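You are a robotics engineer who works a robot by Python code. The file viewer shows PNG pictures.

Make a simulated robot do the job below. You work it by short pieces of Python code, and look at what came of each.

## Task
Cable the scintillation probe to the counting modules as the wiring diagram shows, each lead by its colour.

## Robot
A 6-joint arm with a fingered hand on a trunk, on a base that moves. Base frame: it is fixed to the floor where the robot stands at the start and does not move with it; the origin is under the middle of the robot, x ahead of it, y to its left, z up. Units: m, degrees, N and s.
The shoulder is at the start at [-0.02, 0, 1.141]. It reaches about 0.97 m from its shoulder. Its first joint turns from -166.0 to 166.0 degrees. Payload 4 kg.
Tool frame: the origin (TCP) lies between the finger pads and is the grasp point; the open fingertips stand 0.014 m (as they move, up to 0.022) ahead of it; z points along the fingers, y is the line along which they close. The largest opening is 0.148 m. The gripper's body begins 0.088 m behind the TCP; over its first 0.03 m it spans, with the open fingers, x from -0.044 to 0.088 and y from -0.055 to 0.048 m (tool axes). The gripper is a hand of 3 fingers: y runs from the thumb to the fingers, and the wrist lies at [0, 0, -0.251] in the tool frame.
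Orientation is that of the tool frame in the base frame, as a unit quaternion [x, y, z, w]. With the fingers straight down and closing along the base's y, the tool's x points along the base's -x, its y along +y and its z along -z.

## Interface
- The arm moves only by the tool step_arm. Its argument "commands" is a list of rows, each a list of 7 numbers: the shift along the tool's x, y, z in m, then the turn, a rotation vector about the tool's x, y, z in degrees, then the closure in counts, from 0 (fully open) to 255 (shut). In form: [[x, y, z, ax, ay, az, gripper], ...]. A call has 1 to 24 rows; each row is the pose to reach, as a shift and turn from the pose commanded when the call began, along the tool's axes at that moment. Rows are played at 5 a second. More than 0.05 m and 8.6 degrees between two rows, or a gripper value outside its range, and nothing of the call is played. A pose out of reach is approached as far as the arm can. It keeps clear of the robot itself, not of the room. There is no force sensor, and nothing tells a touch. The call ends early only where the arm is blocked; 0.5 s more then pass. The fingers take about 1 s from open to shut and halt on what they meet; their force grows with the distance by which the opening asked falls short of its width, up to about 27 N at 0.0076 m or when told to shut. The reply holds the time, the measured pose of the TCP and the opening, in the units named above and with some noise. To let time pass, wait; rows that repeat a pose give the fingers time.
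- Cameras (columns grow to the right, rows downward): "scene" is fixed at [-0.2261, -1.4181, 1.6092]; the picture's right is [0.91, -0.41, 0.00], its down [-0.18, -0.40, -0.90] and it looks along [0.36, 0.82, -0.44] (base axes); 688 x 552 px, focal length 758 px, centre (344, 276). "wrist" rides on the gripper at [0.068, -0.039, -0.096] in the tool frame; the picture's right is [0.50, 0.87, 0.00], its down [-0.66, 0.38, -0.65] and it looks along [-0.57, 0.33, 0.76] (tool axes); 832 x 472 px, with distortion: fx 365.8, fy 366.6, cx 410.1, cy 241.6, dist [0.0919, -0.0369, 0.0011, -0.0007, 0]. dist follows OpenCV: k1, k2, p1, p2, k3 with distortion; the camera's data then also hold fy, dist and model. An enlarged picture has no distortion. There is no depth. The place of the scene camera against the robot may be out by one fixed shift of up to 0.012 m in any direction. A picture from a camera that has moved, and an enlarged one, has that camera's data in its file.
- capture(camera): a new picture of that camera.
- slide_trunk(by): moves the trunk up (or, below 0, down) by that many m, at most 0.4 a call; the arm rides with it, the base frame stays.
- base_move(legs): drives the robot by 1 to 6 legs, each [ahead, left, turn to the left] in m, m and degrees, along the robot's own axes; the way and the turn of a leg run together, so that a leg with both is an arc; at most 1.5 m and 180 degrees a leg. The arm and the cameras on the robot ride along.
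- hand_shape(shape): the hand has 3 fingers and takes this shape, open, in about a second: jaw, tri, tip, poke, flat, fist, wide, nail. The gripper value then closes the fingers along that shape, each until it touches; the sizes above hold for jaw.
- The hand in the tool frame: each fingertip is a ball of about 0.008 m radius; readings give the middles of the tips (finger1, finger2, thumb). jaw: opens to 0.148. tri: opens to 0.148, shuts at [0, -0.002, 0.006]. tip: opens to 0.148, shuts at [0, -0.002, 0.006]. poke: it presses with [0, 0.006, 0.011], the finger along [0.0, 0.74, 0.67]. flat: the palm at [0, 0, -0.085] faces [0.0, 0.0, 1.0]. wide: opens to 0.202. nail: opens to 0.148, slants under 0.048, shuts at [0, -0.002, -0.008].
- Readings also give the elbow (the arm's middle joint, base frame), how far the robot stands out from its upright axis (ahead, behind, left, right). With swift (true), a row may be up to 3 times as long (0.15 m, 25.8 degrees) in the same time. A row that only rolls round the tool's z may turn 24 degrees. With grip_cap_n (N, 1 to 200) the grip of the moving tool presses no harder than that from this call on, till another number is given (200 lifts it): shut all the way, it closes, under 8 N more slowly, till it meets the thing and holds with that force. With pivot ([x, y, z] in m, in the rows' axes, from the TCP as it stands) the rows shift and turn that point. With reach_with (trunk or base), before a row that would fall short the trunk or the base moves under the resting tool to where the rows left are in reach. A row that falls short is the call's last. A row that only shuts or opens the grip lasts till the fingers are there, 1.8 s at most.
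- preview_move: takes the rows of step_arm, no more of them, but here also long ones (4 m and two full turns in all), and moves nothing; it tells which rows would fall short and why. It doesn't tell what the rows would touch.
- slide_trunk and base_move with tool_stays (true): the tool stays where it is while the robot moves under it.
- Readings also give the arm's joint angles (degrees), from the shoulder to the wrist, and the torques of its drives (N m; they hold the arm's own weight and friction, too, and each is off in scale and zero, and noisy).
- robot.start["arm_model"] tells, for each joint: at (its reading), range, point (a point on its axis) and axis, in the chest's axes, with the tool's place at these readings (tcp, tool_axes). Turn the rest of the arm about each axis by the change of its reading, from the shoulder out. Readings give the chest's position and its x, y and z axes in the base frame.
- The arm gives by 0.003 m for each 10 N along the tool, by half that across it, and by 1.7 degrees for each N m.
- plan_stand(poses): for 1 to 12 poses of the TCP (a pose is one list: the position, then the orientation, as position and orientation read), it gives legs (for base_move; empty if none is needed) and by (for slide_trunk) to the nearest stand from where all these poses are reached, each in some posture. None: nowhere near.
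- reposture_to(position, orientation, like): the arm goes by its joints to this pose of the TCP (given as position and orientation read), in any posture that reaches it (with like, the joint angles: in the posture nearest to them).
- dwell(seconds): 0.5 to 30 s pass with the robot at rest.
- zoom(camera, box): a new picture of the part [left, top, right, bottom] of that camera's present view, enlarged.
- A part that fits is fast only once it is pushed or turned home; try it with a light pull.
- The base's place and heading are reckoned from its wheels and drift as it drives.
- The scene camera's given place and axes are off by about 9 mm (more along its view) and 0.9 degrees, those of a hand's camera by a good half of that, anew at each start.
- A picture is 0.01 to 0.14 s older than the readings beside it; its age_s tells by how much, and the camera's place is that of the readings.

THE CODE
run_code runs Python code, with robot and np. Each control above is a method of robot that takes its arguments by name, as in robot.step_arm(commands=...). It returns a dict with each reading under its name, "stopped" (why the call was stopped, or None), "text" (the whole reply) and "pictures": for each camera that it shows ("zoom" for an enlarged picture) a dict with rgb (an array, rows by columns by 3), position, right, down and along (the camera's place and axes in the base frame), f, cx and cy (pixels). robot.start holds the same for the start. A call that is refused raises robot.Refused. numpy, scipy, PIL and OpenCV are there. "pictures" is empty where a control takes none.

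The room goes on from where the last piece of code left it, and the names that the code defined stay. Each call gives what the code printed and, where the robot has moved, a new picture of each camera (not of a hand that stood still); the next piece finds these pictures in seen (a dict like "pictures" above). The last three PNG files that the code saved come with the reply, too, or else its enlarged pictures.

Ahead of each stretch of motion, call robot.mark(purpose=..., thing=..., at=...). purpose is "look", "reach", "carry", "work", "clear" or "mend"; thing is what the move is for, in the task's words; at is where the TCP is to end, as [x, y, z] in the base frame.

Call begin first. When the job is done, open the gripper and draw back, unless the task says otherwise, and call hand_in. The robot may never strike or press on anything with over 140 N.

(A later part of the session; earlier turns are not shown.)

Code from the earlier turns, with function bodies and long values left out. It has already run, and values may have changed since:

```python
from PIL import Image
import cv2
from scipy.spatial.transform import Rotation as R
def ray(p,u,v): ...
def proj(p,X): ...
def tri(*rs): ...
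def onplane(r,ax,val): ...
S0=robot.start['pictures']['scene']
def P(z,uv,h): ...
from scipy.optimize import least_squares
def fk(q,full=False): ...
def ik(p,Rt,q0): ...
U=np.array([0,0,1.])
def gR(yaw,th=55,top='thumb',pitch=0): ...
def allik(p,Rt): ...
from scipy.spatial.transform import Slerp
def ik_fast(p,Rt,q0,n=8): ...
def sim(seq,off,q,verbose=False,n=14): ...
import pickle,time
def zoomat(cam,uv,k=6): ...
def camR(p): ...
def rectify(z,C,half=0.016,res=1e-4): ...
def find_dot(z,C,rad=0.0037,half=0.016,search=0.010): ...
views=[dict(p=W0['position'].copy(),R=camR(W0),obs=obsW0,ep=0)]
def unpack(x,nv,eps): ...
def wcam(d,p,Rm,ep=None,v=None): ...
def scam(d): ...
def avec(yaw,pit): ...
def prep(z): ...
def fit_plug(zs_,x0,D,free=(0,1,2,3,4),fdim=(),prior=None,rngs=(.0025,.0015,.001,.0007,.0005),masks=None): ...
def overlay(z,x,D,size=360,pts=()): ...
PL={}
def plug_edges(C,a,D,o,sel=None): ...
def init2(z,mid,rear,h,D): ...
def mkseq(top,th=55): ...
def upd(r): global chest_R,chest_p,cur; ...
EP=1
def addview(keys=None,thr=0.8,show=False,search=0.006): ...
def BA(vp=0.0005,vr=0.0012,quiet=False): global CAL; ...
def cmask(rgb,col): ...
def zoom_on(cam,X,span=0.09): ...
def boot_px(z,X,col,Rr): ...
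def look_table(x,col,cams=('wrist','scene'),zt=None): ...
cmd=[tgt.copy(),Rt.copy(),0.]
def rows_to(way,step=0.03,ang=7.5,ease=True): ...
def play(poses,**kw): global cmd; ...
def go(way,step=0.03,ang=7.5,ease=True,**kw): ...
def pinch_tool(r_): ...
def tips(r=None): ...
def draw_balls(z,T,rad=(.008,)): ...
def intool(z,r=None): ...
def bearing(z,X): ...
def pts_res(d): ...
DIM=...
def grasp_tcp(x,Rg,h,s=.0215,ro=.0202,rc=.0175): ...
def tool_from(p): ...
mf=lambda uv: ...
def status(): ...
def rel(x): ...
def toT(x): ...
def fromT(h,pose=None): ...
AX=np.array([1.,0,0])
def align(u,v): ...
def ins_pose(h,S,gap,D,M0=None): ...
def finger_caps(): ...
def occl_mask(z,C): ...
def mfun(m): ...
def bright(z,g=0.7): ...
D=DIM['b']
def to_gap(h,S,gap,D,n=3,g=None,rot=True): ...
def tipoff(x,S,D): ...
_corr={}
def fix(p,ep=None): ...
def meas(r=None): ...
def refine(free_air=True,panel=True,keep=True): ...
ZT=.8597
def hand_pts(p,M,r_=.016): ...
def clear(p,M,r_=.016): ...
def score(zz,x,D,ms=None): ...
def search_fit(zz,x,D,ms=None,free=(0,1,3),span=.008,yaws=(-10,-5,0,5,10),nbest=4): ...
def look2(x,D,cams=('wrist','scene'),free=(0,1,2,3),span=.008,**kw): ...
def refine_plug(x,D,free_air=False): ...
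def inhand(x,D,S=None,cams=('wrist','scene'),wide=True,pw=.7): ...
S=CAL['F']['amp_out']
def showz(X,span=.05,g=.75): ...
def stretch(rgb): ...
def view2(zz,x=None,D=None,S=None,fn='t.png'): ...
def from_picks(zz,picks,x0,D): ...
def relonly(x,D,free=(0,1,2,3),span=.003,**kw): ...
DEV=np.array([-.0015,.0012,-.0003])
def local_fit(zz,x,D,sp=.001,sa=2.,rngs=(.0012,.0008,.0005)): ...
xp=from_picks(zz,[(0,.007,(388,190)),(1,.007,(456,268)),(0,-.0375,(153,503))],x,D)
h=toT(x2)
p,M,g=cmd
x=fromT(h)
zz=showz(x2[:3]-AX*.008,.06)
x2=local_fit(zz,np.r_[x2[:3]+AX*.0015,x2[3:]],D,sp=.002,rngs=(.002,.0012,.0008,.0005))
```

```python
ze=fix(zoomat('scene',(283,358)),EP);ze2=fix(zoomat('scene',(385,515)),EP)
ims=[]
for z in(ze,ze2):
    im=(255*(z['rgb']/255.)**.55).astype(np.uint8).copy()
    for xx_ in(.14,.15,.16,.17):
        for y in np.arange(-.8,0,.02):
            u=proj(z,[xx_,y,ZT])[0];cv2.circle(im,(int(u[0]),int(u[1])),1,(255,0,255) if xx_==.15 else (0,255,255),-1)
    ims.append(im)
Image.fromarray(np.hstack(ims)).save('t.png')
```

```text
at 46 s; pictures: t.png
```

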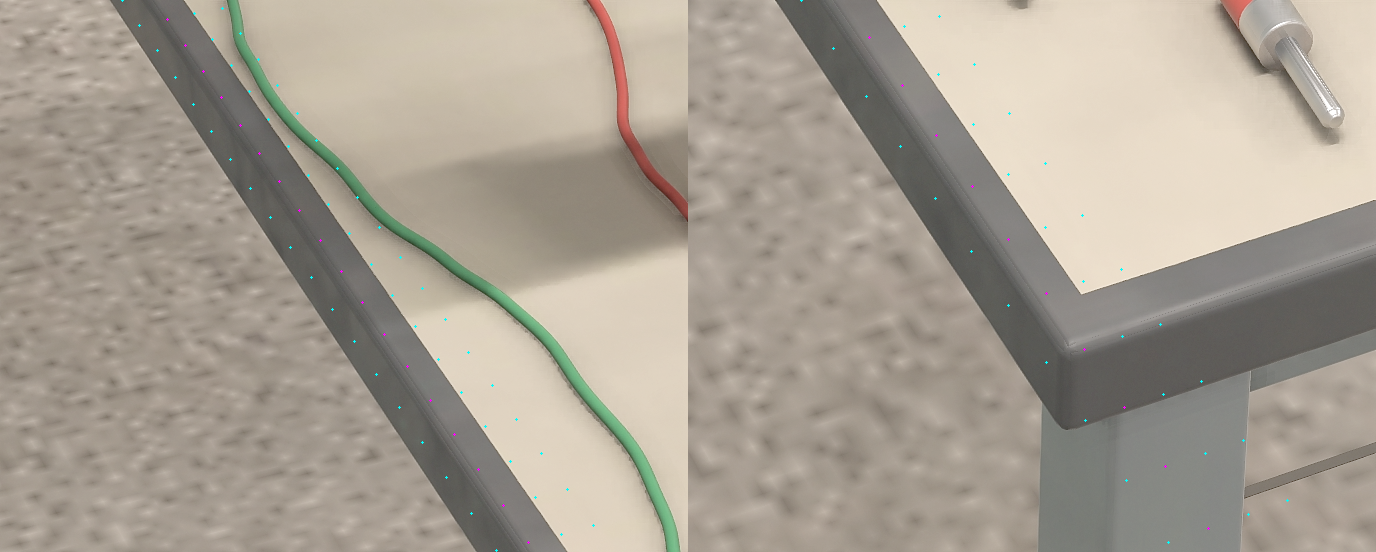

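```python
for z,uv in[(ze,(186,0)),(ze,(566,551)),(ze2,(190,0)),(ze2,(393,293)),(ze2,(687,200))]:print('mat',onplane(ray(z,*uv),2,ZT))
print('corner top',onplane(ray(ze2,383,352),2,ZT-.0015))
for t in(.02,.025,.03):print(t,[onplane(ray(z,*uv),2,ZT-t+.001) for z,uv in[(ze,(110,0)),(ze,(477,551)),(ze2,(88,0)),(ze2,(368,420)),(ze2,(687,330))]])
wb=fix(robot.capture(camera='wrist')['pictures']['wrist'],EP)
z2=fix(zoomat('scene',(412,333)),EP);Image.fromarray(z2['rgb']).save('a.png')
def roll(M,yaw,ang): return R.from_rotvec(avec(yaw,0)*np.radians(ang)).as_matrix()@M
for yaw,rl,y in[(90,-45,-.2),(90,-45,-.05),(-90,45,-.55)]:
  for th in(55,70):
    M=roll(gR(yaw,th,'f1'),yaw,rl);q,e=ik(np.array([.142,y,.865]),M,[20,50,0,100,-110*np.sign(yaw),-55,60]);print(yaw,th,M[:,2],np.round(q),e)
```

```text
mat [ 0.1603 -0.069   0.8597]
mat [ 0.1582 -0.4282  0.8597]
mat [ 0.1582 -0.5877  0.8597]
mat [ 0.1576 -0.7032  0.8597]
mat [ 0.2372 -0.704   0.8597]
corner top [ 0.1475 -0.718   0.8582]
0.02 [array([ 0.1451, -0.0241,  0.8407]), array([ 0.1441, -0.3927,  0.8407]), array([ 0.1434, -0.556 ,  0.8407]), array([ 0.143 , -0.72  ,  0.8407]), array([ 0.2261, -0.725 ,  0.8407])]
0.025 [array([ 0.1475, -0.0152,  0.8357]), array([ 0.1465, -0.3861,  0.8357]), array([ 0.1458, -0.5504,  0.8357]), array([ 0.1454, -0.7155,  0.8357]), array([ 0.229 , -0.7205,  0.8357])]
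0.03 [array([ 0.15  , -0.0063,  0.8307]), array([ 0.1489, -0.3796,  0.8307]), array([ 0.1482, -0.5449,  0.8307]), array([ 0.1478, -0.711 ,  0.8307]), array([ 0.232 , -0.716 ,  0.8307])]
90 55 [ 0.4056  0.8192 -0.4056] [ 36.  52.   0. 130. -97. -69.   1.] 7.838647474558517e-09
90 70 [ 0.2418  0.9397 -0.2418] [  36.   58.    0.  118. -111.  -79.   10.] 4.9208581719497654e-09
90 55 [ 0.4056  0.8192 -0.4056] [ 11.  52.   0. 140. -68. -73.  -9.] 1.1655704960037924e-08
90 70 [ 0.2418  0.9397 -0.2418] [ 14.  58.   0. 129. -87. -78.  -0.] 8.186970749298886e-09
-90 55 [ 0.4056 -0.8192 -0.4056] [ 27.  51.   0. 136.  33. -75. 121.] 2.0418013292323037e-08
-90 70 [ 0.2418 -0.9397 -0.2418] [ 19.  58.   0. 128.  54. -81. 118.] 1.0128218403871204e-08
at 46 s; pictures: a.png
```

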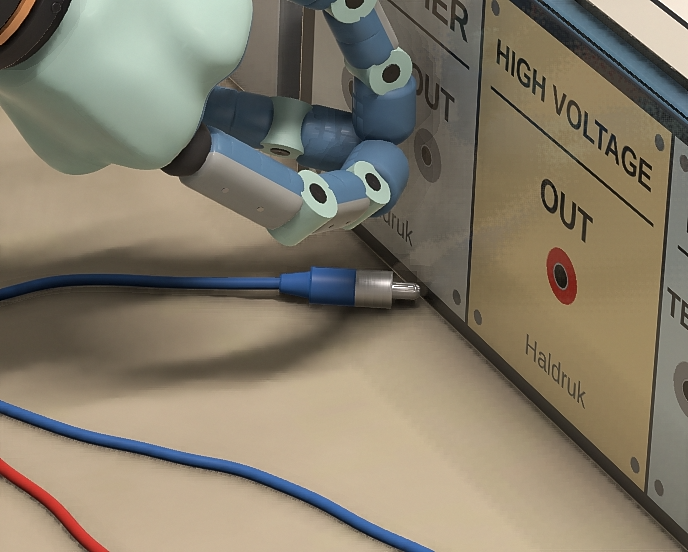

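```python
def XE(y): return .1475+.003*y
def scene_plug(uv,yaw,D,span=.008):
    X=onplane(ray(fix(S0),*uv),2,ZT+D['R']);x=np.r_[X+avec(yaw,0)*.018,yaw,0]
    z=zoom_on('scene',X,.11);m=[mfun(occl_mask(z,X))]
    x=search_fit([z],x,D,m,(0,1,3),span=span);Image.fromarray(overlay(z,x,D,400)).save('a.png');return x
x=scene_plug((375,447),-88,D);PL['green near']=x
Rg=gR(x[3],55,'f1');tcp=grasp_tcp(x,Rg,.0155,s=.020,ro=.0185,rc=.0145)-DEV
robot.mark(purpose='reach',thing='green lead, near plug',at=tcp.tolist())
r=go([((.36,-.34,.945),gR(-12,55,'f1'),219),((.23,-.53,.935),gR(-75,55,'f1'),219),(tcp+[0,.003,.015],Rg,219),(tcp,Rg,219)],step=.028,ang=7);refine(panel=False);status()
x2=look2(x,D,span=.005)
```

```text
fit [  0.1907  -0.598    0.8658 -88.5807   0.    ] score 0.291
t 50.1 p [ 0.1909 -0.5783  0.886 ] err mm [-0.7  0.2 -0.5] deg [ 0.02 -0.1  -0.02] w 0.0213 stopped None
dev mm [-0.8  0.3 -0.4] deg [ 0.02 -0.1  -0.02] w 0.0213 tq [2.09, -14.37, -0.18, -3.66, -0.28, -0.97, -0.04]
 r [18.2 18.4 18.1] z [6.9 6.2 6.2] world [[0.1912, -0.5943, 0.8971], [0.1753, -0.5781, 0.8746], [0.2064, -0.5775, 0.875]]
fit [  0.1913  -0.5968   0.8647 -88.6556   0.    ] score 0.208
  s -2.5 dist 32.4 up 32.4
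  s -19.1 dist 18.5 up 9.9
  s -18.9 dist 18.6 up 10.3
at 50 s; pictures: scene, wrist, a.png, t.png
```

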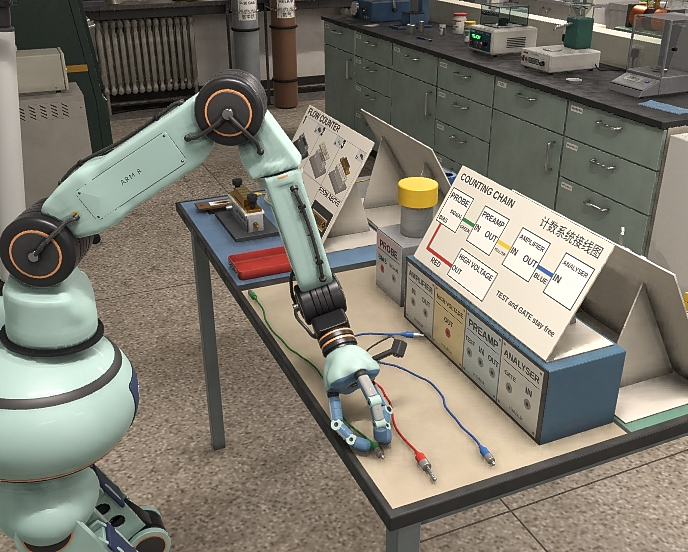

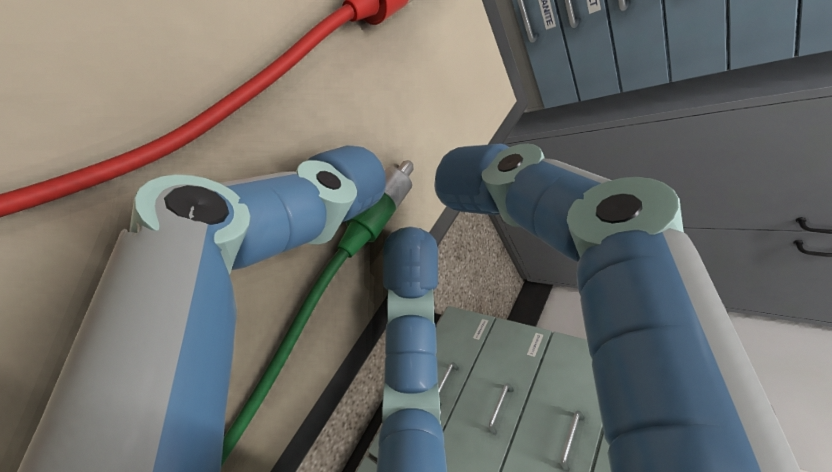

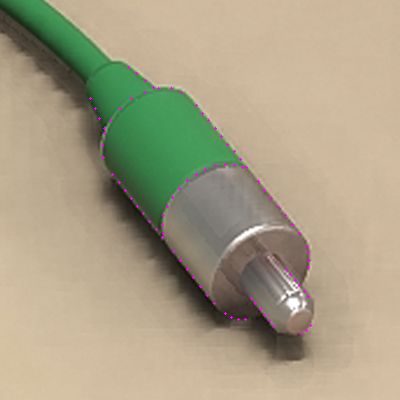

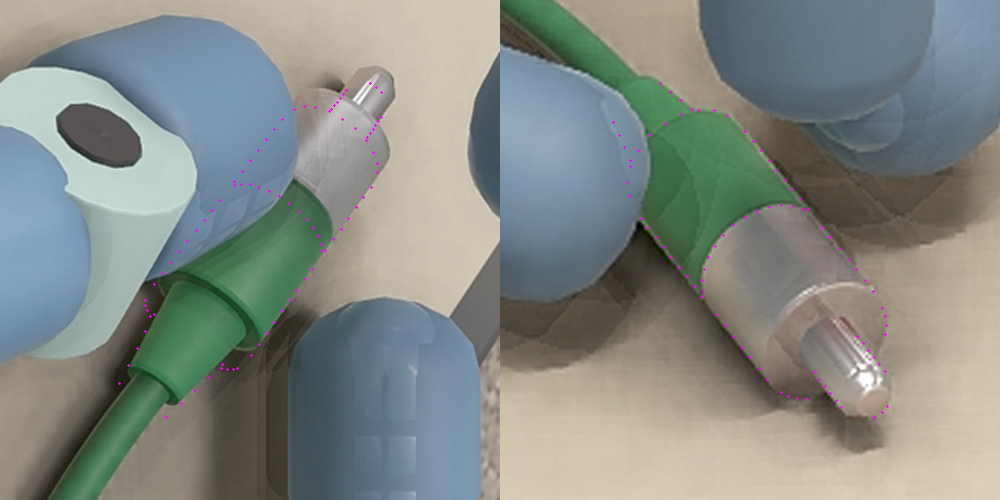

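```python
def wrist_rel(x,D,span=.004,zfix=True):
    z=zoom_on('wrist',x[:3]-avec(*x[3:])*(.014-D['Lp']/2),.07+D['Lp']);m=[mfun(occl_mask(z,x[:3]-avec(*x[3:])*.02))]
    x0=x.copy();x0[2]=ZT+D['R']
    xx=search_fit([z],x0,D,m,(0,1,3),span=span*2 if span>.004 else .006,yaws=(-4,0,4))
    x3,_,e=fit_plug([z],xx,D,(0,1,2,3),masks=m,rngs=(.0008,.0005),prior=lambda v:np.array([(v[2]-x0[2])/.0004]));print('wrist',x3);rel(x3)
    Image.fromarray(overlay(bright(z),x3,D,400)).save('a.png');return x3
xx=wrist_rel(x,D)
def pinch_rows(xx,D,s=.0205,lift=True):
    T=tips();mid=(T[1]+T[2])/2;a=avec(xx[3],0);d=(xx[:3]-a*(s+.0005))-mid;up=mid[2]-xx[2];d[2]=0
    p=cmd[0]+d;M=R.from_euler('z',np.clip((xx[3]-np.degrees(np.arctan2(cmd[1][1,2],cmd[1][0,2]))+180)%360-180,-6,6),degrees=True).as_matrix()@cmd[1]
    dz=up-(.008-D['R']);g0=cmd[2];g1=g0+7;print('shift',d*1e3,'to mat',dz*1e3)
    return [(p-U*(dz-.003),M,g0),(p-U*(dz+.0003),M,g0),(p-U*(dz+.0033),M,g1),(p-U*(dz+.0045),M,g1),(p-U*(dz+.0052),M,g1+7)]
rows=pinch_rows(xx,D);p,M,g=rows[-1]
rows+=[(p+U*.008,M,g),(p+U*.016+[-.004,0,0],M,g),(p+U*.024+[-.012,.002,0],M,g)]
r=play(rows,grip_cap_n=4);refine(panel=False);status()
T=tips();mid=(T[1]+T[2])/2;a=avec(xx[3],0);x=np.r_[mid+a*.0205-U*.0033,xx[3],0]
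x2,zz=inhand(x,D)
```

```text
fit [  0.1923  -0.5986   0.8658 -88.4336   0.    ] score 0.237
wrist [  0.1922  -0.5987   0.8656 -88.3825   0.    ]
  s -4.5 dist 31.5 up 31.5
  s -21.1 dist 18.6 up 9.0
  s -20.8 dist 17.6 up 9.4
shift [0.7267 0.0721 0.    ] to mat 7.3084976889157405
t 52.2 p [ 0.1814 -0.574   0.8963] err mm [ 1.   2.3 -1.7] deg [ 0.02 -0.24 -0.07] w 0.0176 stopped None
dev mm [-0.1  1.1 -0.9] deg [ 0.02 -0.24 -0.07] w 0.0176 tq [1.37, -14.03, -0.21, -4.38, -0.22, -1.12, -0.13]
 r [12.8 14.  14.6] z [3.9 4.4 4.8] world [[0.1813, -0.5858, 0.9054], [0.168, -0.5753, 0.8891], [0.1932, -0.5749, 0.8888]]
plug [  0.1805  -0.5977   0.8834 -88.9093   0.2248] score 0.172
  s -11.9 dist 22.1 up 22.0
  s -22.6 dist 13.4 up 5.7
  s -22.5 dist 14.3 up 5.5
  next [(np.float32(0.166), [-0.3, 3.9, 0.1], [-0.7, -0.4]), (np.float32(0.16), [-0.0, 4.4, -0.4], [0.3, -1.5])]
at 52 s; pictures: scene, wrist, a.png, t.png
```

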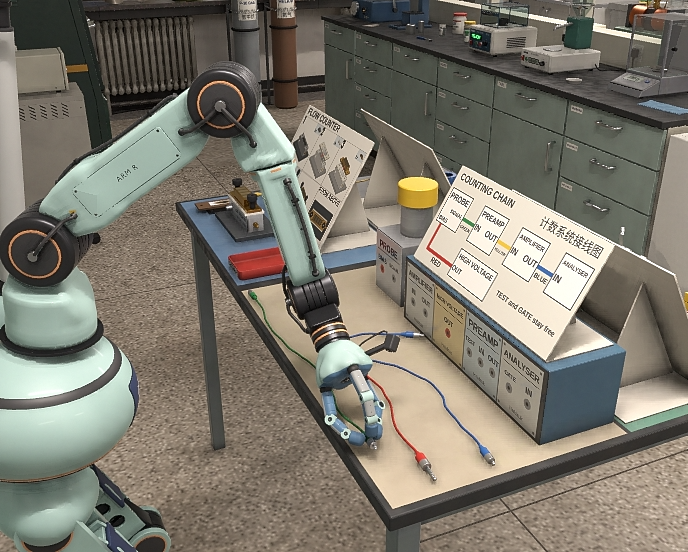

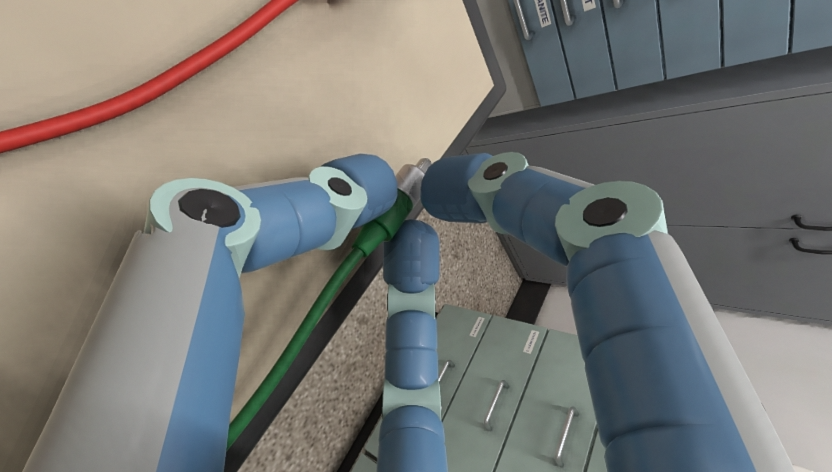

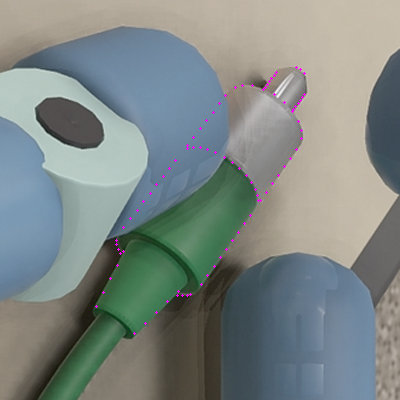

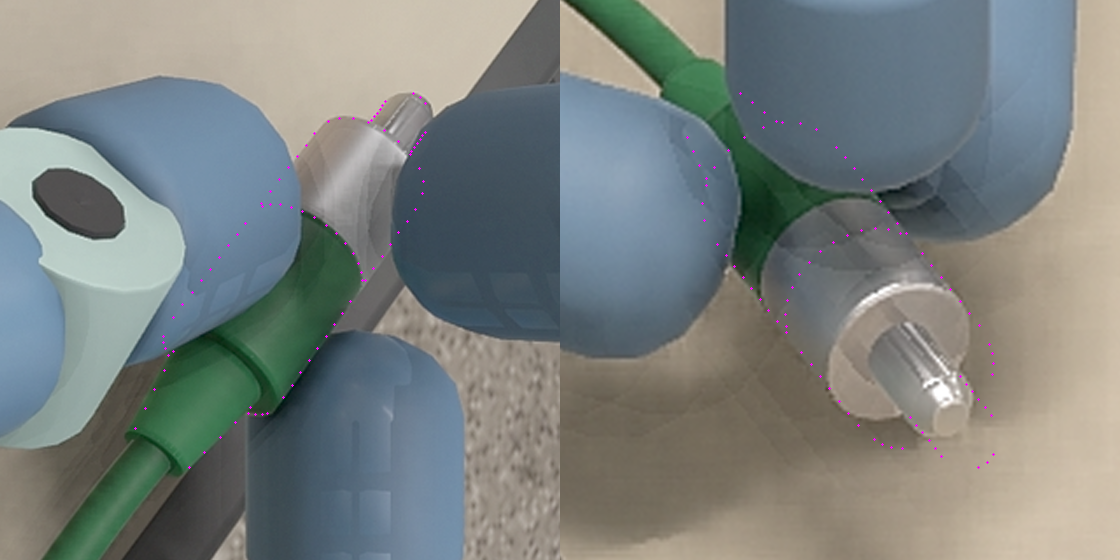

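```python
F_old={k:v.copy() for k,v in CAL['F'].items()};sc_old=scam(CAL)
t0=time.time();BA(vp=.0008,vr=.0012);print(time.time()-t0)
print('shift',(CAL['F']['hv']-F_old['hv'])*1e3,(scam(CAL)[0]-sc_old[0])*1e3)
wb=fix(robot.capture(camera='wrist')['pictures']['wrist'],EP);im=wb['rgb'].copy()
for y in np.arange(-.72,-.5,.01):
    for dx in(0,.012):
        u=proj(wb,[XE(y)+dx,y,ZT])[0];cv2.circle(im,(int(u[0]),int(u[1])),1,(255,0,255),-1)
Image.fromarray(cv2.resize(im[:,150:650],None,fx=2,fy=2)).save('t.png')
```

```text
scene rms mm 0.039
 view 18 rms 0.04 dp [ 0.  -0.  -0.3] dr [ 0.03  0.02 -0.  ]
 view 16 rms 0.04 dp [ 0.2  0.1 -0.3] dr [-0.03  0.    0.02]
 view 5 rms 0.02 dp [-0.2 -0.2  0.3] dr [-0.05 -0.02  0.  ]
 view 1 rms 0.0 dp [0.3 0.2 0.4] dr [ 0.   -0.01  0.  ]
 view 10 rms 0.05 dp [ 1.3  0.1 -0.7] dr [ 0.05 -0.03 -0.01]
 view 11 rms 0.14 dp [-0.1  0.4  0.8] dr [-0.09  0.    0.04]
 view 9 rms 0.03 dp [-0.3 -0.4 -0.1] dr [ 0.02  0.02 -0.06]
 view 9 rms 0.04 dp [-0.2 -0.6  0. ] dr [ 0.08 -0.08  0.04]
 view 8 rms 0.04 dp [-1.   0.5 -0.4] dr [-0.02  0.03 -0.03]
scene [-8.8583 -8.4828 15.6134] [0.2565 0.0484 0.054 ] wrist [-1.4075  4.2132  4.4678] [-0.0195  0.4462  0.123 ] ep {0: array([ 0.0011, -0.0019, -0.0034])} psi 0.22883118114175274
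sd wrist [0.8689 0.5653 1.1437] [0.05   0.0361 0.0573] sd x,z [0.6457 1.3886]
{'bias': [0.4454, -0.0902, 0.9143], 'signal': [0.4456, -0.1442, 0.9143], 'amp_in': [0.4323, -0.2547, 0.9144], 'amp_out': [0.4321, -0.3047, 0.9144], 'hv': [0.4318, -0.3897, 0.9144], 'test': [0.4315, -0.4637, 0.9144], 'pre_in': [0.4313, -0.4997, 0.9144], 'pre_out': [0.4312, -0.5357, 0.9144], 'gate': [0.431, -0.5847, 0.9144], 'an_in': [0.4308, -0.6347, 0.9144]} [0.8734 0.9853]
1.6070148944854736
shift [ 0.6524 -0.3126 -0.1356] [ 0.3436  0.041  -0.2622]
at 52 s; pictures: t.png
```

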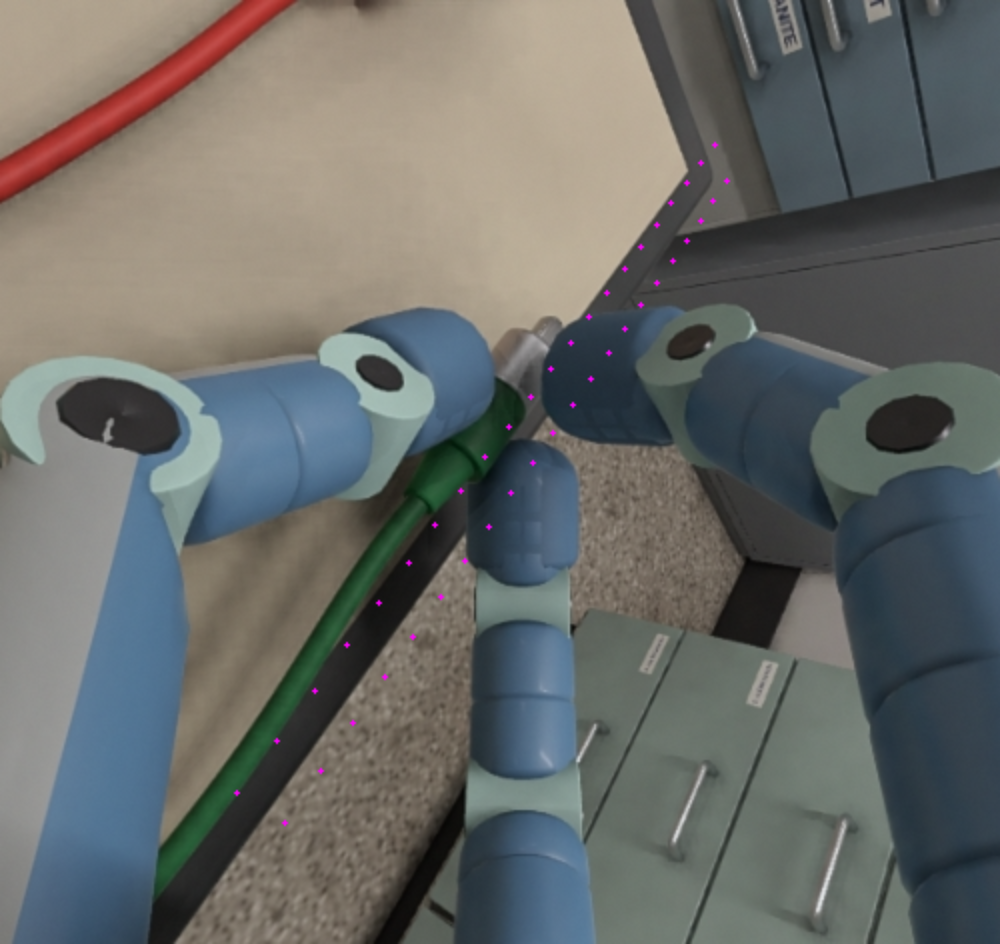

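```python
MEANDEV=np.array([-.0013,.0009,-.0001]);DEV=MEANDEV.copy()
def refine(free_air=True,panel=True,keep=True):
    k=cur['clock'];_corr.pop(k,None);p,M=meas()
    c0=np.r_[(cmd[0]+MEANDEV-p)*(.8 if free_air else 0),0,0,0];_corr[k]=c0
    if not panel:return
    n=len(views);addview(search=.0035)
    if len(views)==n:return
    v=views[-1]
    if not keep:views.pop()
    pp,Rm=wcam(CAL,v['p'],v['R'],EP);X=np.array([CAL['F'][a] for a in v['obs']]);ob=np.array(list(v['obs'].values()));dep=np.linalg.norm(X-pp,axis=1)[:,None]
    def res(c):
        Y=(X-pp-c[:3])@(R.from_rotvec(c[3:]).as_matrix()@Rm);return np.r_[((Y[:,:2]/Y[:,2:]-ob)*dep).ravel()/.0001,(c[:3]-c0[:3])/.0008,c[3:]/.001]
    s=least_squares(res,c0,loss='cauchy',f_scale=1.5,x_scale='jac');_corr[k]=s.x
    print('corr mm',np.round(s.x[:3]*1e3,2),'deg',np.round(np.degrees(s.x[3:]),2),'rms',round(np.sqrt(np.mean(s.fun[:-6]**2))*.1,3),'dev',np.round((meas()[0]-cmd[0])*1e3,1))
h=toT(x2);NE=np.array([-1,0,1])/np.sqrt(2)
def XE(y): return .1481+.0035*y
def edge_pose(yaw,y,d,th=70,rl=45):
    M=roll(gR(yaw-.2,th,'f1'),yaw,-rl*np.sign(yaw));f=np.array(cur['fingertips']);mid=(f[1]+f[2])/2
    return np.array([XE(y),y,ZT-.0003])+NE*d-M@mid-DEV,M
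tp,M=edge_pose(-90,-.565,.017)
robot.mark(purpose='work',thing='green near plug: seat it between all three fingers on the table edge',at=edge_pose(-90,-.565,-.002)[0].tolist())
Mm=Slerp([0,1],R.from_matrix([cmd[1],M]))(.55).as_matrix();g=cmd[2]
r=go([(np.array([.150,-.57,.895]),Mm,g),(tp,M,g)],step=.015,ang=7);refine(panel=False);status()
def edge_view(y,fn='a.png'):
    wb=fix(robot.capture(camera='wrist')['pictures']['wrist'],EP);im=wb['rgb'].copy();im=cv2.resize(im[:,150:650],None,fx=2,fy=2,interpolation=cv2.INTER_CUBIC)
    for yy in np.arange(y-.15,y+.15,.01):
        for dx,dz in((0,0),(.012,0),(0,-.025)):
            X=np.array([XE(yy)+dx,yy,ZT+dz])
            if (X-wb['position'])@wb['along']<.03:continue
            u=(proj(wb,X)[0]-[150,0])*2+.5
            if np.abs(u).max()<2000:cv2.circle(im,(int(u[0]),int(u[1])),1,(255,0,255),-1)
    Image.fromarray(im).save(fn)
edge_view(-.565);x=fromT(h);zz=showz(x[:3]-avec(*x[3:])*.012,.07);view2(zz,x,D)
```

```text
t 54.3 p [ 0.1286 -0.5641  0.8782] err mm [-0.9 -0.2  1.2] deg [-0.27  0.16  0.26] w 0.016 stopped None
dev mm [-1.2  0.7  0.2] deg [-0.27  0.16  0.26] w 0.016 tq [1.49, -13.59, -0.06, -0.85, 0.11, -1.21, -0.12]
 r [11.5 12.1 13. ] z [3.8 4.  4.4] world [[0.1219, -0.5707, 0.8841], [0.1265, -0.5648, 0.8646], [0.1417, -0.5651, 0.8797]]
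at 56 s; pictures: scene, wrist, a.png, t.png
```

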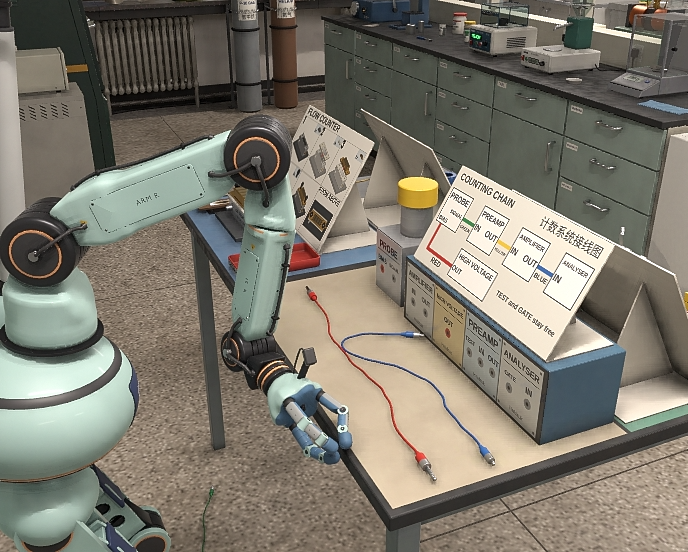

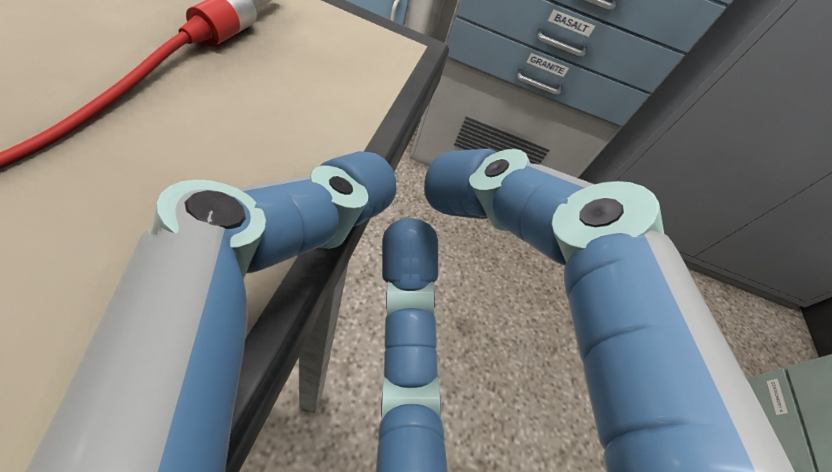

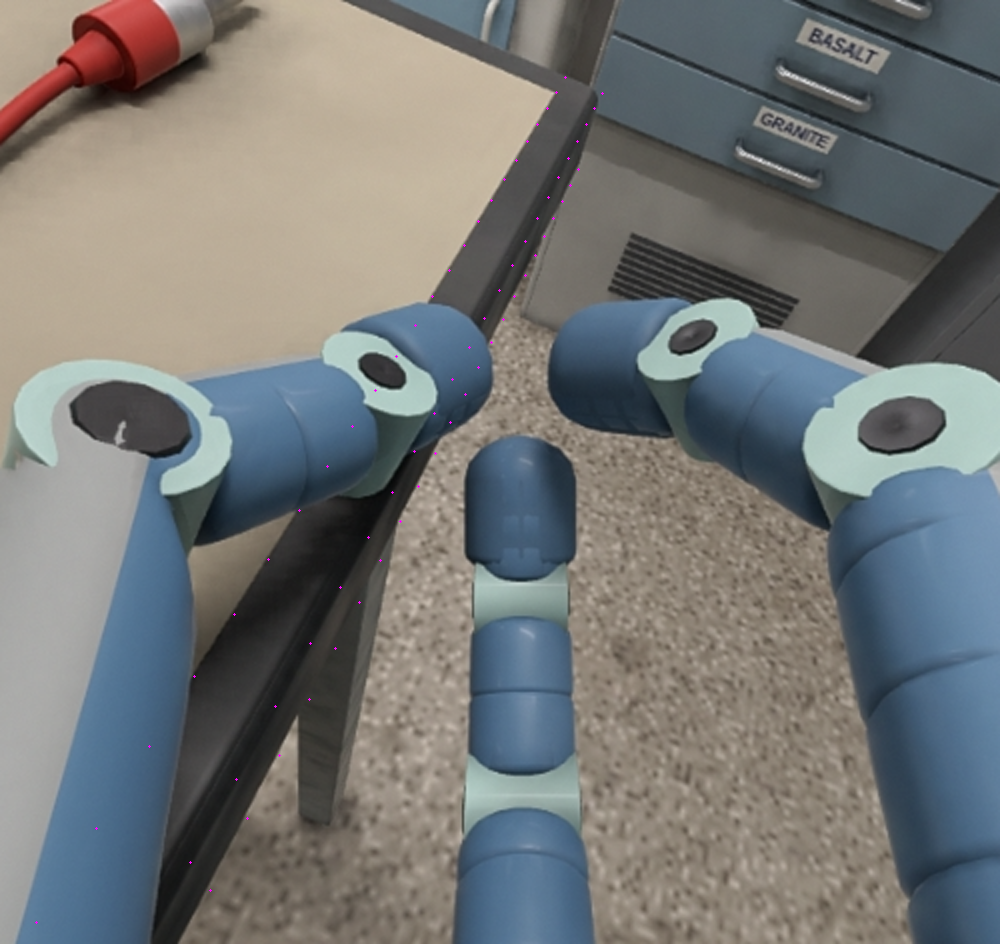

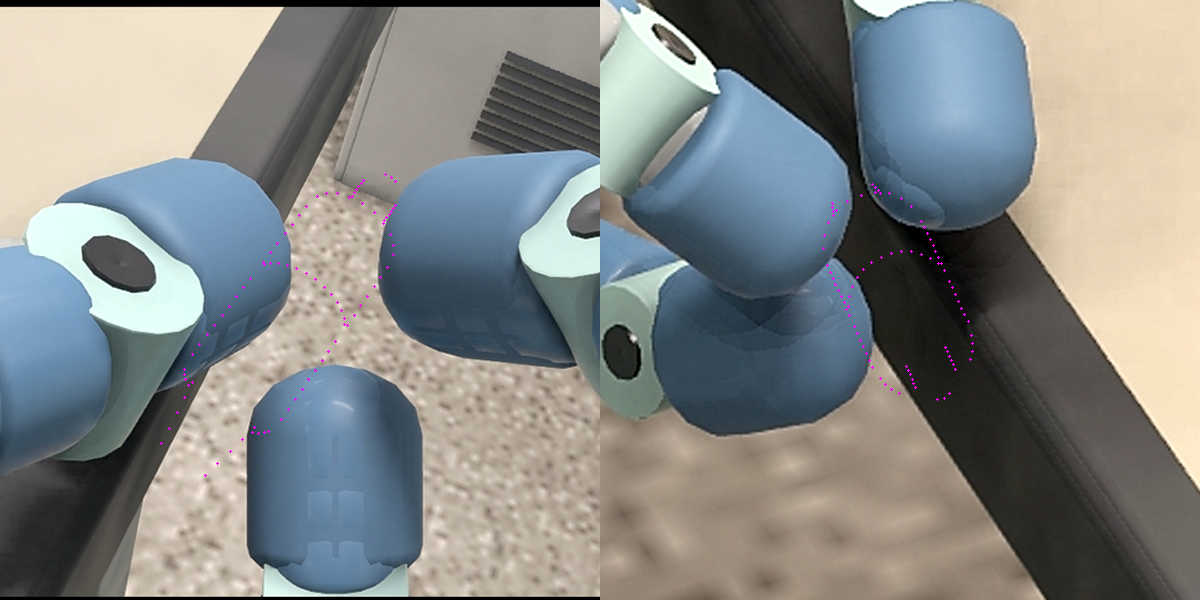

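```python
zf=fix(robot.zoom(camera='scene',box=[130,430,290,552])['pictures']['zoom'],EP);Image.fromarray(zf['rgb']).save('a.png')
print(onplane(ray(fix(S0),212,490),2,.006),onplane(ray(fix(S0),204,551),2,.003))
DR=DIM['r'];xr=scene_plug((424,463),-95,DR);Image.fromarray(zf['rgb']).save('a.png')
Rg=gR(xr[3],20,'f1');tcp=np.r_[xr[:2]-avec(xr[3],0)[:2]*.012,.945]
robot.mark(purpose='reach',thing='red lead, near plug',at=tcp.tolist())
r=go([(np.array([.135,-.57,.92]),Slerp([0,1],R.from_matrix([cmd[1],Rg]))(.3).as_matrix(),200),(tcp,Rg,0)],step=.025,ang=7.5)
r=robot.hand_shape(shape='nail');upd(r);cmd[2]=0;print(r['text'])
```

```text
[0.1238 0.4029 0.006 ] [0.0392 0.1734 0.003 ]
fit [  0.2408  -0.6543   0.8671 -95.1609   0.    ] score 0.287
t 58.0 p [ 0.2424 -0.641   0.9462] err mm [0.4 1.3 1.2] deg [0.09 0.14 0.18] w 0.14 stopped None
clock: 59.0
position: [0.242, -0.643, 0.9451]
orientation: [0.831, -0.529, 0.08, 0.155]
grip_width: 0.1471
shape: nail
fingertips: [[0.0701, 0.0412, 0.0068], [-0.0723, 0.0412, 0.0054], [-0.0004, -0.0823, 0.0053]]
joint angles: [37.4, 41.0, 0.0, 83.3, 160.3, -41.3, -48.2]
joint torques: [2.36, -16.44, 0.11, -7.47, -0.3, 0.18, -0.04]
elbow: [0.0251, -0.3723, 1.3729]
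trunk travel left (down, up): [-0.289, 0.028]
robot x, y, heading: [-0.1962, -0.2011, -0.4]
stands out: [0.538, 0.267, 0.35, 0.528]
chest position: [-0.2477, -0.2022, 1.1447]
chest axes: [[0.9933, -0.0043, -0.1157], [0.0043, 1.0, 0.0], [0.1157, -0.0005, 0.9933]]
at 59 s; pictures: scene, wrist, a.png
```

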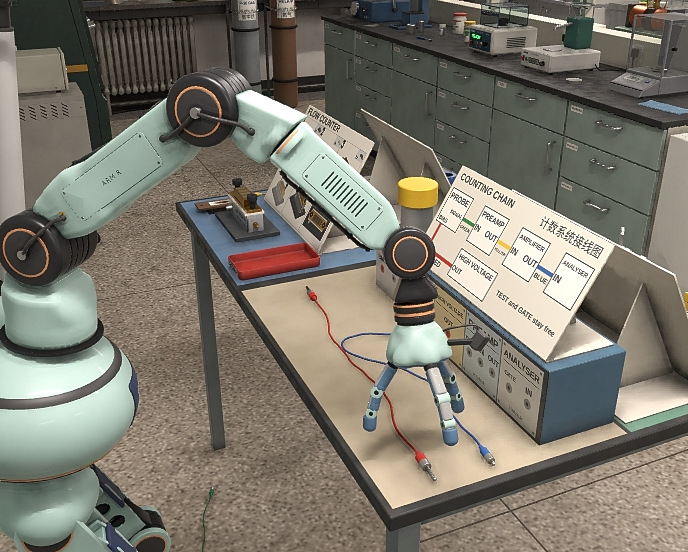

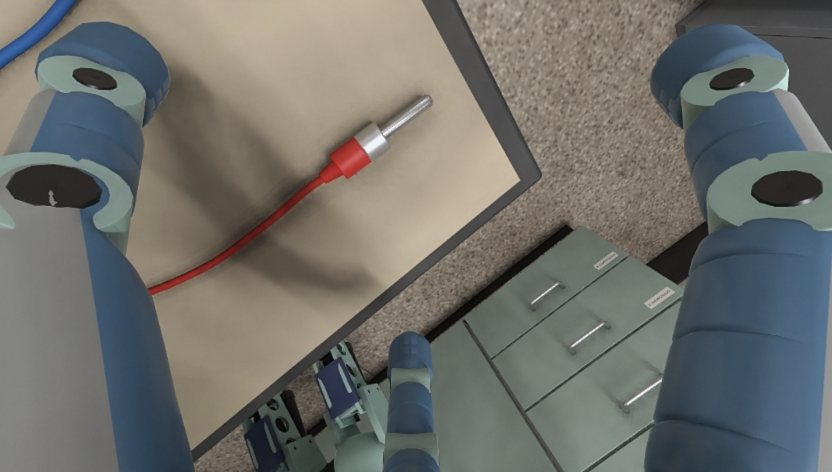

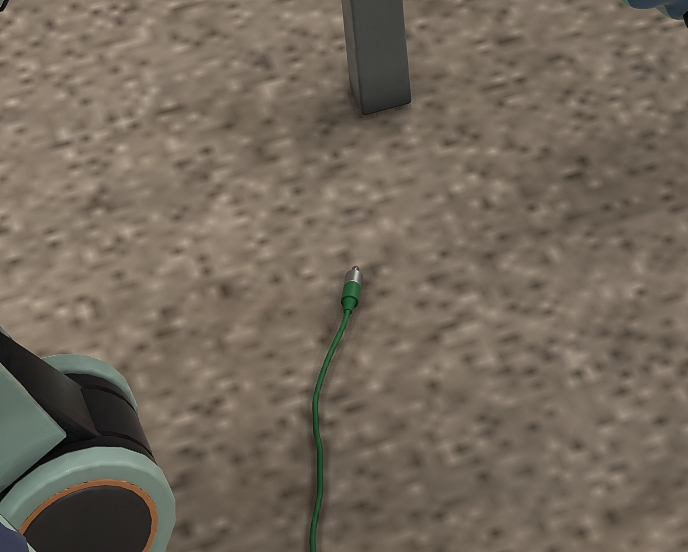

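```python
Rg=gR(xr[3],25,'f1');tcp=np.r_[xr[:2]-avec(xr[3],0)[:2]*.010,.895]
r=go([(tcp,Rg,200)],step=.015,ang=6);refine(panel=False);status();print(r['text'])
z1=zoom_on('wrist',tips().mean(0),.12);z2=zoom_on('scene',tips().mean(0)+[0,0,.005],.12)
Image.fromarray(draw_balls(z1,tips())).save('a.png');Image.fromarray(draw_balls(z2,tips())).save('b.png')
```

```text
t 61.0 p [ 0.2416 -0.6449  0.8941] err mm [-0.1 -0.6 -0.9] deg [ 0.06 -0.17 -0.06] w 0.0441 stopped None
dev mm [-1.1  0.6 -0.3] deg [ 0.06 -0.17 -0.06] w 0.0441 tq [2.42, -16.5, 0.18, -7.14, -0.25, 0.11, -0.08]
 r [24.3 25.9 28.5] z [-7.8 -8.3 -7.8] world [[0.2386, -0.6624, 0.9121], [0.2193, -0.627, 0.897], [0.2669, -0.6302, 0.896]]
clock: 61.0
position: [0.2414, -0.6461, 0.8953]
orientation: [0.823, -0.526, 0.101, 0.19]
grip_width: 0.0441
shape: nail
fingertips: [[0.0209, 0.0124, -0.0078], [-0.0221, 0.0136, -0.0083], [0.0004, -0.0285, -0.0078]]
joint angles: [35.6, 45.3, 0.0, 86.2, 147.9, -34.2, -34.7]
joint torques: [2.42, -16.5, 0.18, -7.14, -0.25, 0.11, -0.08]
elbow: [0.0452, -0.3756, 1.349]
joints allow a turn about the tool's z of: [200.0, -130.0]
trunk travel left (down, up): [-0.289, 0.028]
robot x, y, heading: [-0.1962, -0.2011, -0.4]
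stands out: [0.537, 0.267, 0.35, 0.493]
chest position: [-0.2477, -0.2022, 1.1447]
chest axes: [[0.9933, -0.0043, -0.1157], [0.0043, 1.0, 0.0], [0.1157, -0.0005, 0.9933]]
at 61 s; pictures: scene, wrist, a.png, b.png
```

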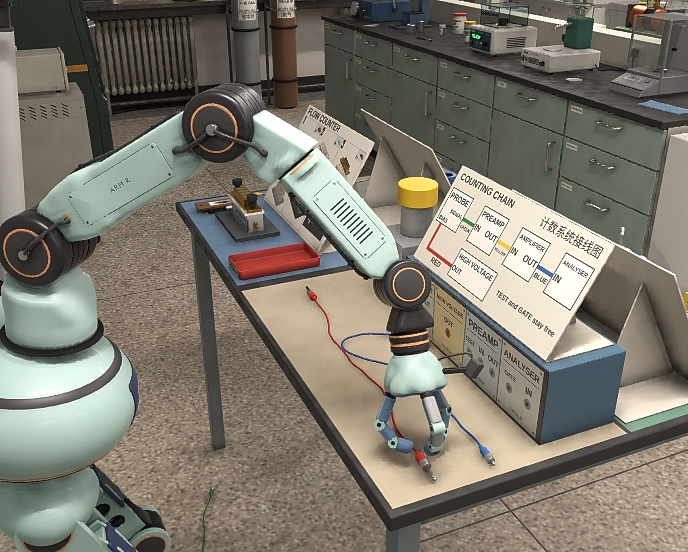

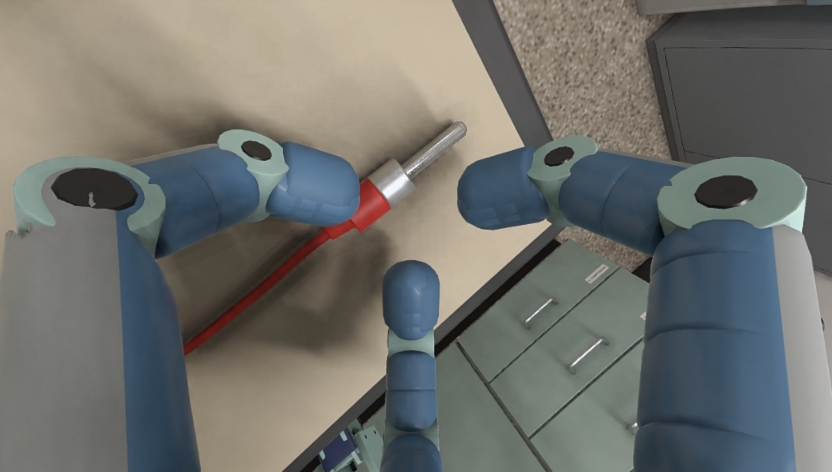

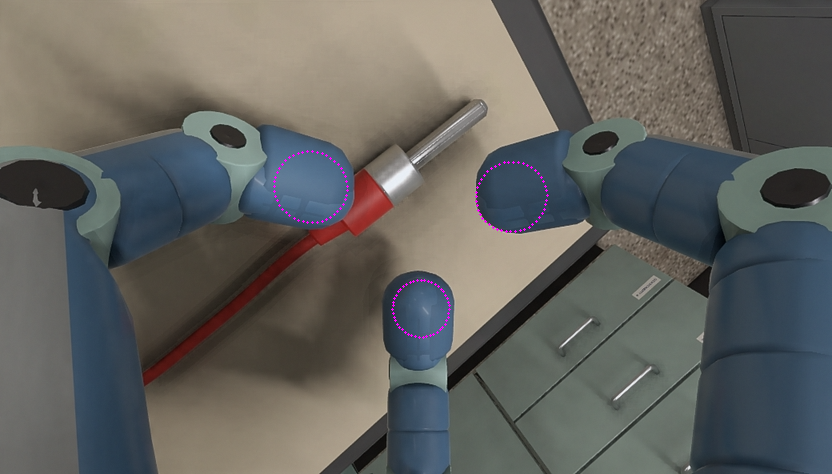

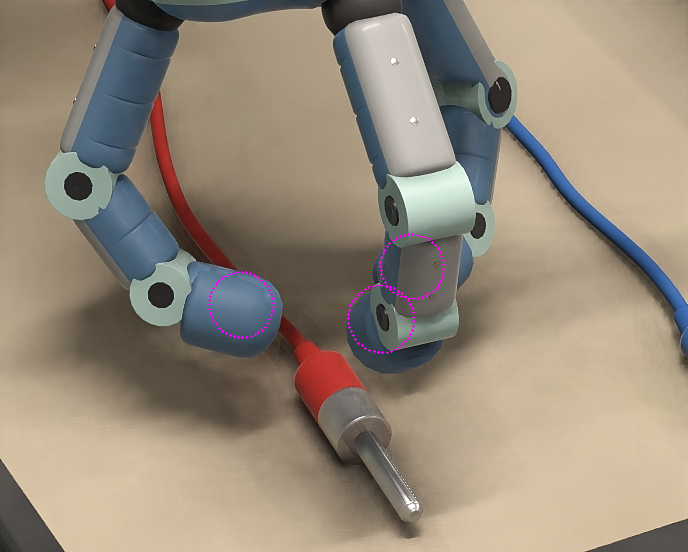

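```python
wb=fix(robot.capture(camera='wrist')['pictures']['wrist'],EP);wt=intool(wb)
for nm,uv in [('mid',(94,186)),('dist',(256,150))]:print('thumb',nm,onplane(ray(wt,*uv),0,0.0105))
Q=R.from_euler('z',-120,degrees=True).as_matrix()
for nm,uv in [('mid',(725,191)),('dist',(559,156))]:
    o,d=ray(wt,*uv);print('f1',nm,onplane((Q@o,Q@d),0,-0.0105))
z2=zoom_on('scene',tips()[1],.05);zz_=dict(z2);u=proj(z2,tips()[1])[0].astype(int)
Image.fromarray(cv2.resize(draw_balls(z2,tips())[max(0,u[1]-110):u[1]+110,max(0,u[0]-160):u[0]+100],None,fx=3,fy=3,interpolation=cv2.INTER_CUBIC)).save('a.png')
z1=zoom_on('wrist',tips()[2],.05);Image.fromarray(draw_balls(z1,tips())).save('b.png')
```

```text
thumb mid [ 0.0105 -0.0626 -0.0454]
thumb dist [ 0.0105 -0.0471 -0.0178]
f1 mid [-0.0105 -0.0613 -0.0459]
f1 dist [-0.0105 -0.0447 -0.0183]
at 61 s; pictures: a.png, b.png
```

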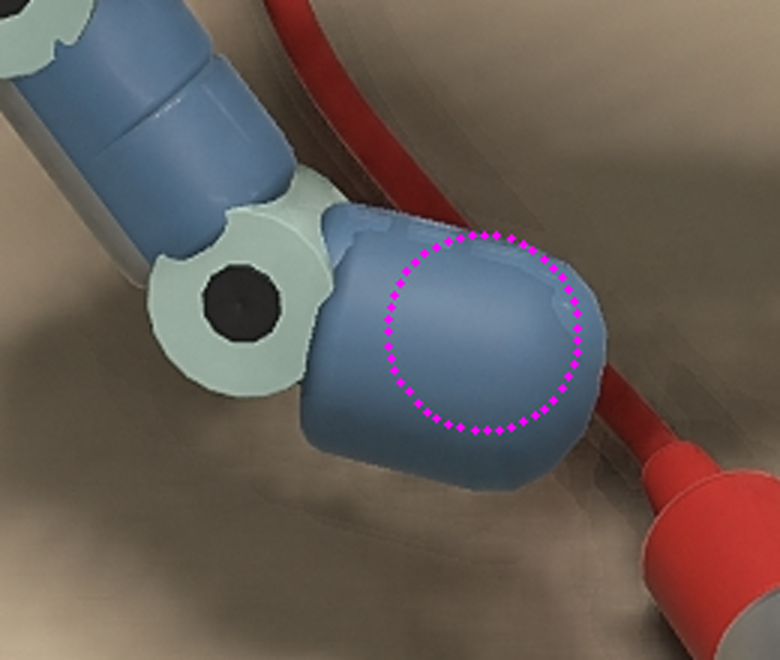

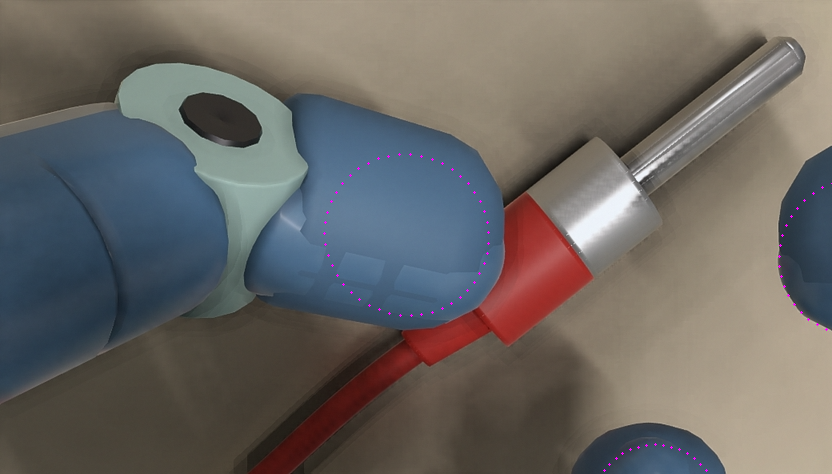

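```python
xx=wrist_rel(xr,DR)
Rg=gR(xx[3],30,'f1');f=np.array(cur['fingertips']);mid=(f[1]+f[2])/2
a=avec(xx[3],0);tcp=xx[:3]-a*.0245-Rg@mid;tcp[2]=ZT+.010-(Rg@mid)[2];tcp-=DEV
r=go([(tcp+U*.008,Rg,200),(tcp,Rg,200)],step=.007,ang=4);refine(False,panel=False);status()
xx=wrist_rel(xx,DR,span=.004)
z2=zoom_on('scene',tips().mean(0)+[0,0,.005],.12);Image.fromarray(draw_balls(z2,tips())).save('b.png')
```

```text
fit [  0.2406  -0.6537   0.8671 -94.9662   0.    ] score 0.244
wrist [  0.2406  -0.6537   0.8672 -94.9038   0.    ]
  s 8.8 dist 44.9 up 44.9
  s -24.8 dist 38.0 up 29.8
  s -25.7 dist 37.6 up 28.8
t 62.6 p [ 0.2418 -0.6449  0.8701] err mm [0.1 0.5 0.7] deg [0.13 0.03 0.05] w 0.0325 stopped None
dev mm [0.1 0.5 0.7] deg [0.13 0.03 0.05] w 0.0325 tq [2.04, -16.86, -0.03, -6.48, -0.35, 0.01, -0.02]
 r [24.3 24.3 23. ] z [-7.8 -8.3 -8.5] world [[0.2401, -0.662, 0.8889], [0.222, -0.6287, 0.8713], [0.2627, -0.6322, 0.8716]]
fit [  0.2417  -0.6538   0.8671 -94.661    0.    ] score 0.27
wrist [  0.2421  -0.6537   0.8677 -94.6773   0.    ]
  s 8.4 dist 21.3 up 21.3
  s -23.3 dist 22.4 up 3.7
  s -23.1 dist 19.2 up 3.9
at 63 s; pictures: scene, wrist, a.png, b.png
```

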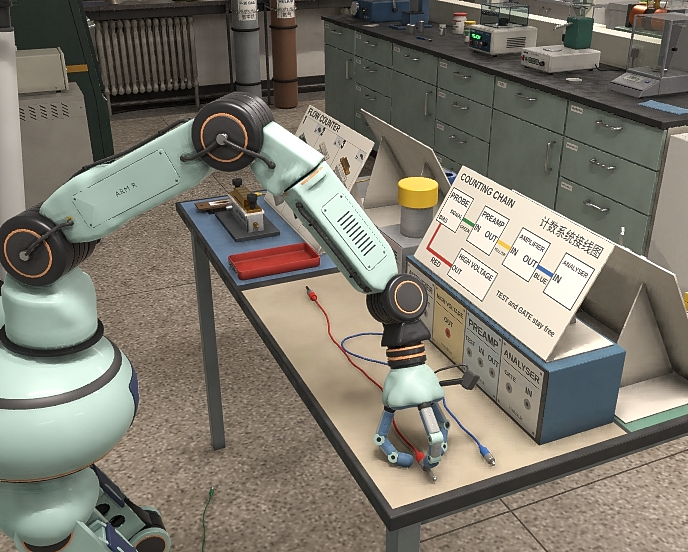

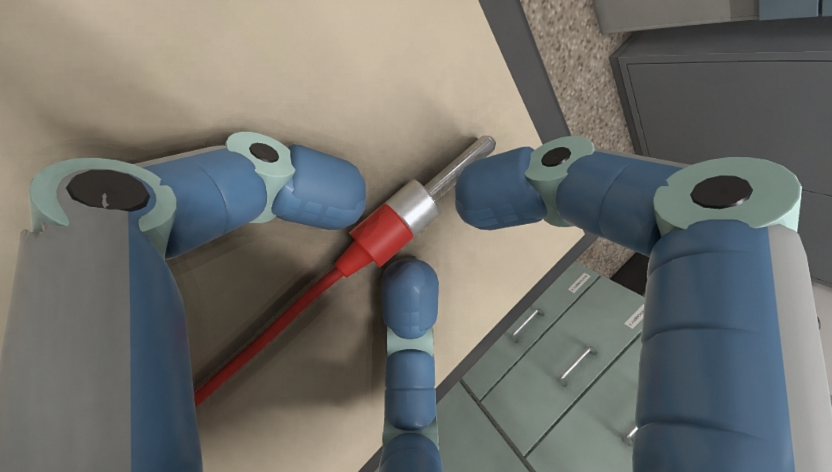

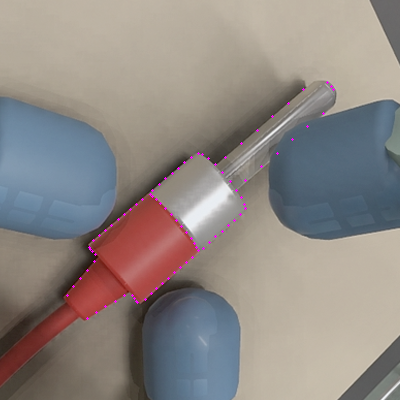

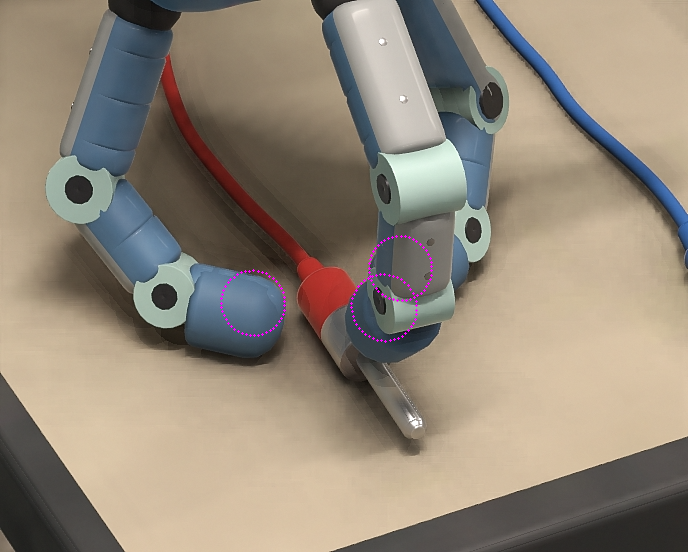

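```python
p=cmd[0].copy()
r=play([(p+[-.001,0,-.002],Rg,200),(p+[-.001,0,-.0045],Rg,200)]);refine(False,panel=False);status()
xx=wrist_rel(xx,DR,span=.004)
```

```text
t 63.2 p [ 0.2408 -0.6449  0.8676] err mm [0.2 0.6 2.7] deg [ 0.08 -0.22 -0.08] w 0.0326 stopped None
dev mm [0.2 0.6 2.7] deg [ 0.08 -0.22 -0.08] w 0.0326 tq [2.07, -13.43, -0.01, -3.54, -0.07, -0.22, -0.24]
 r [24.3 23.9 23.9] z [-7.8 -7.5 -8.4] world [[0.239, -0.6619, 0.8865], [0.2208, -0.6298, 0.8685], [0.2629, -0.6325, 0.8692]]
fit [  0.2417  -0.6544   0.8671 -94.8169   0.    ] score 0.293
wrist [  0.242   -0.6543   0.8675 -94.8937   0.    ]
  s 7.8 dist 19.1 up 18.9
  s -22.6 dist 23.2 up 1.0
  s -23.6 dist 19.0 up 1.6
at 63 s; pictures: scene, wrist, a.png
```

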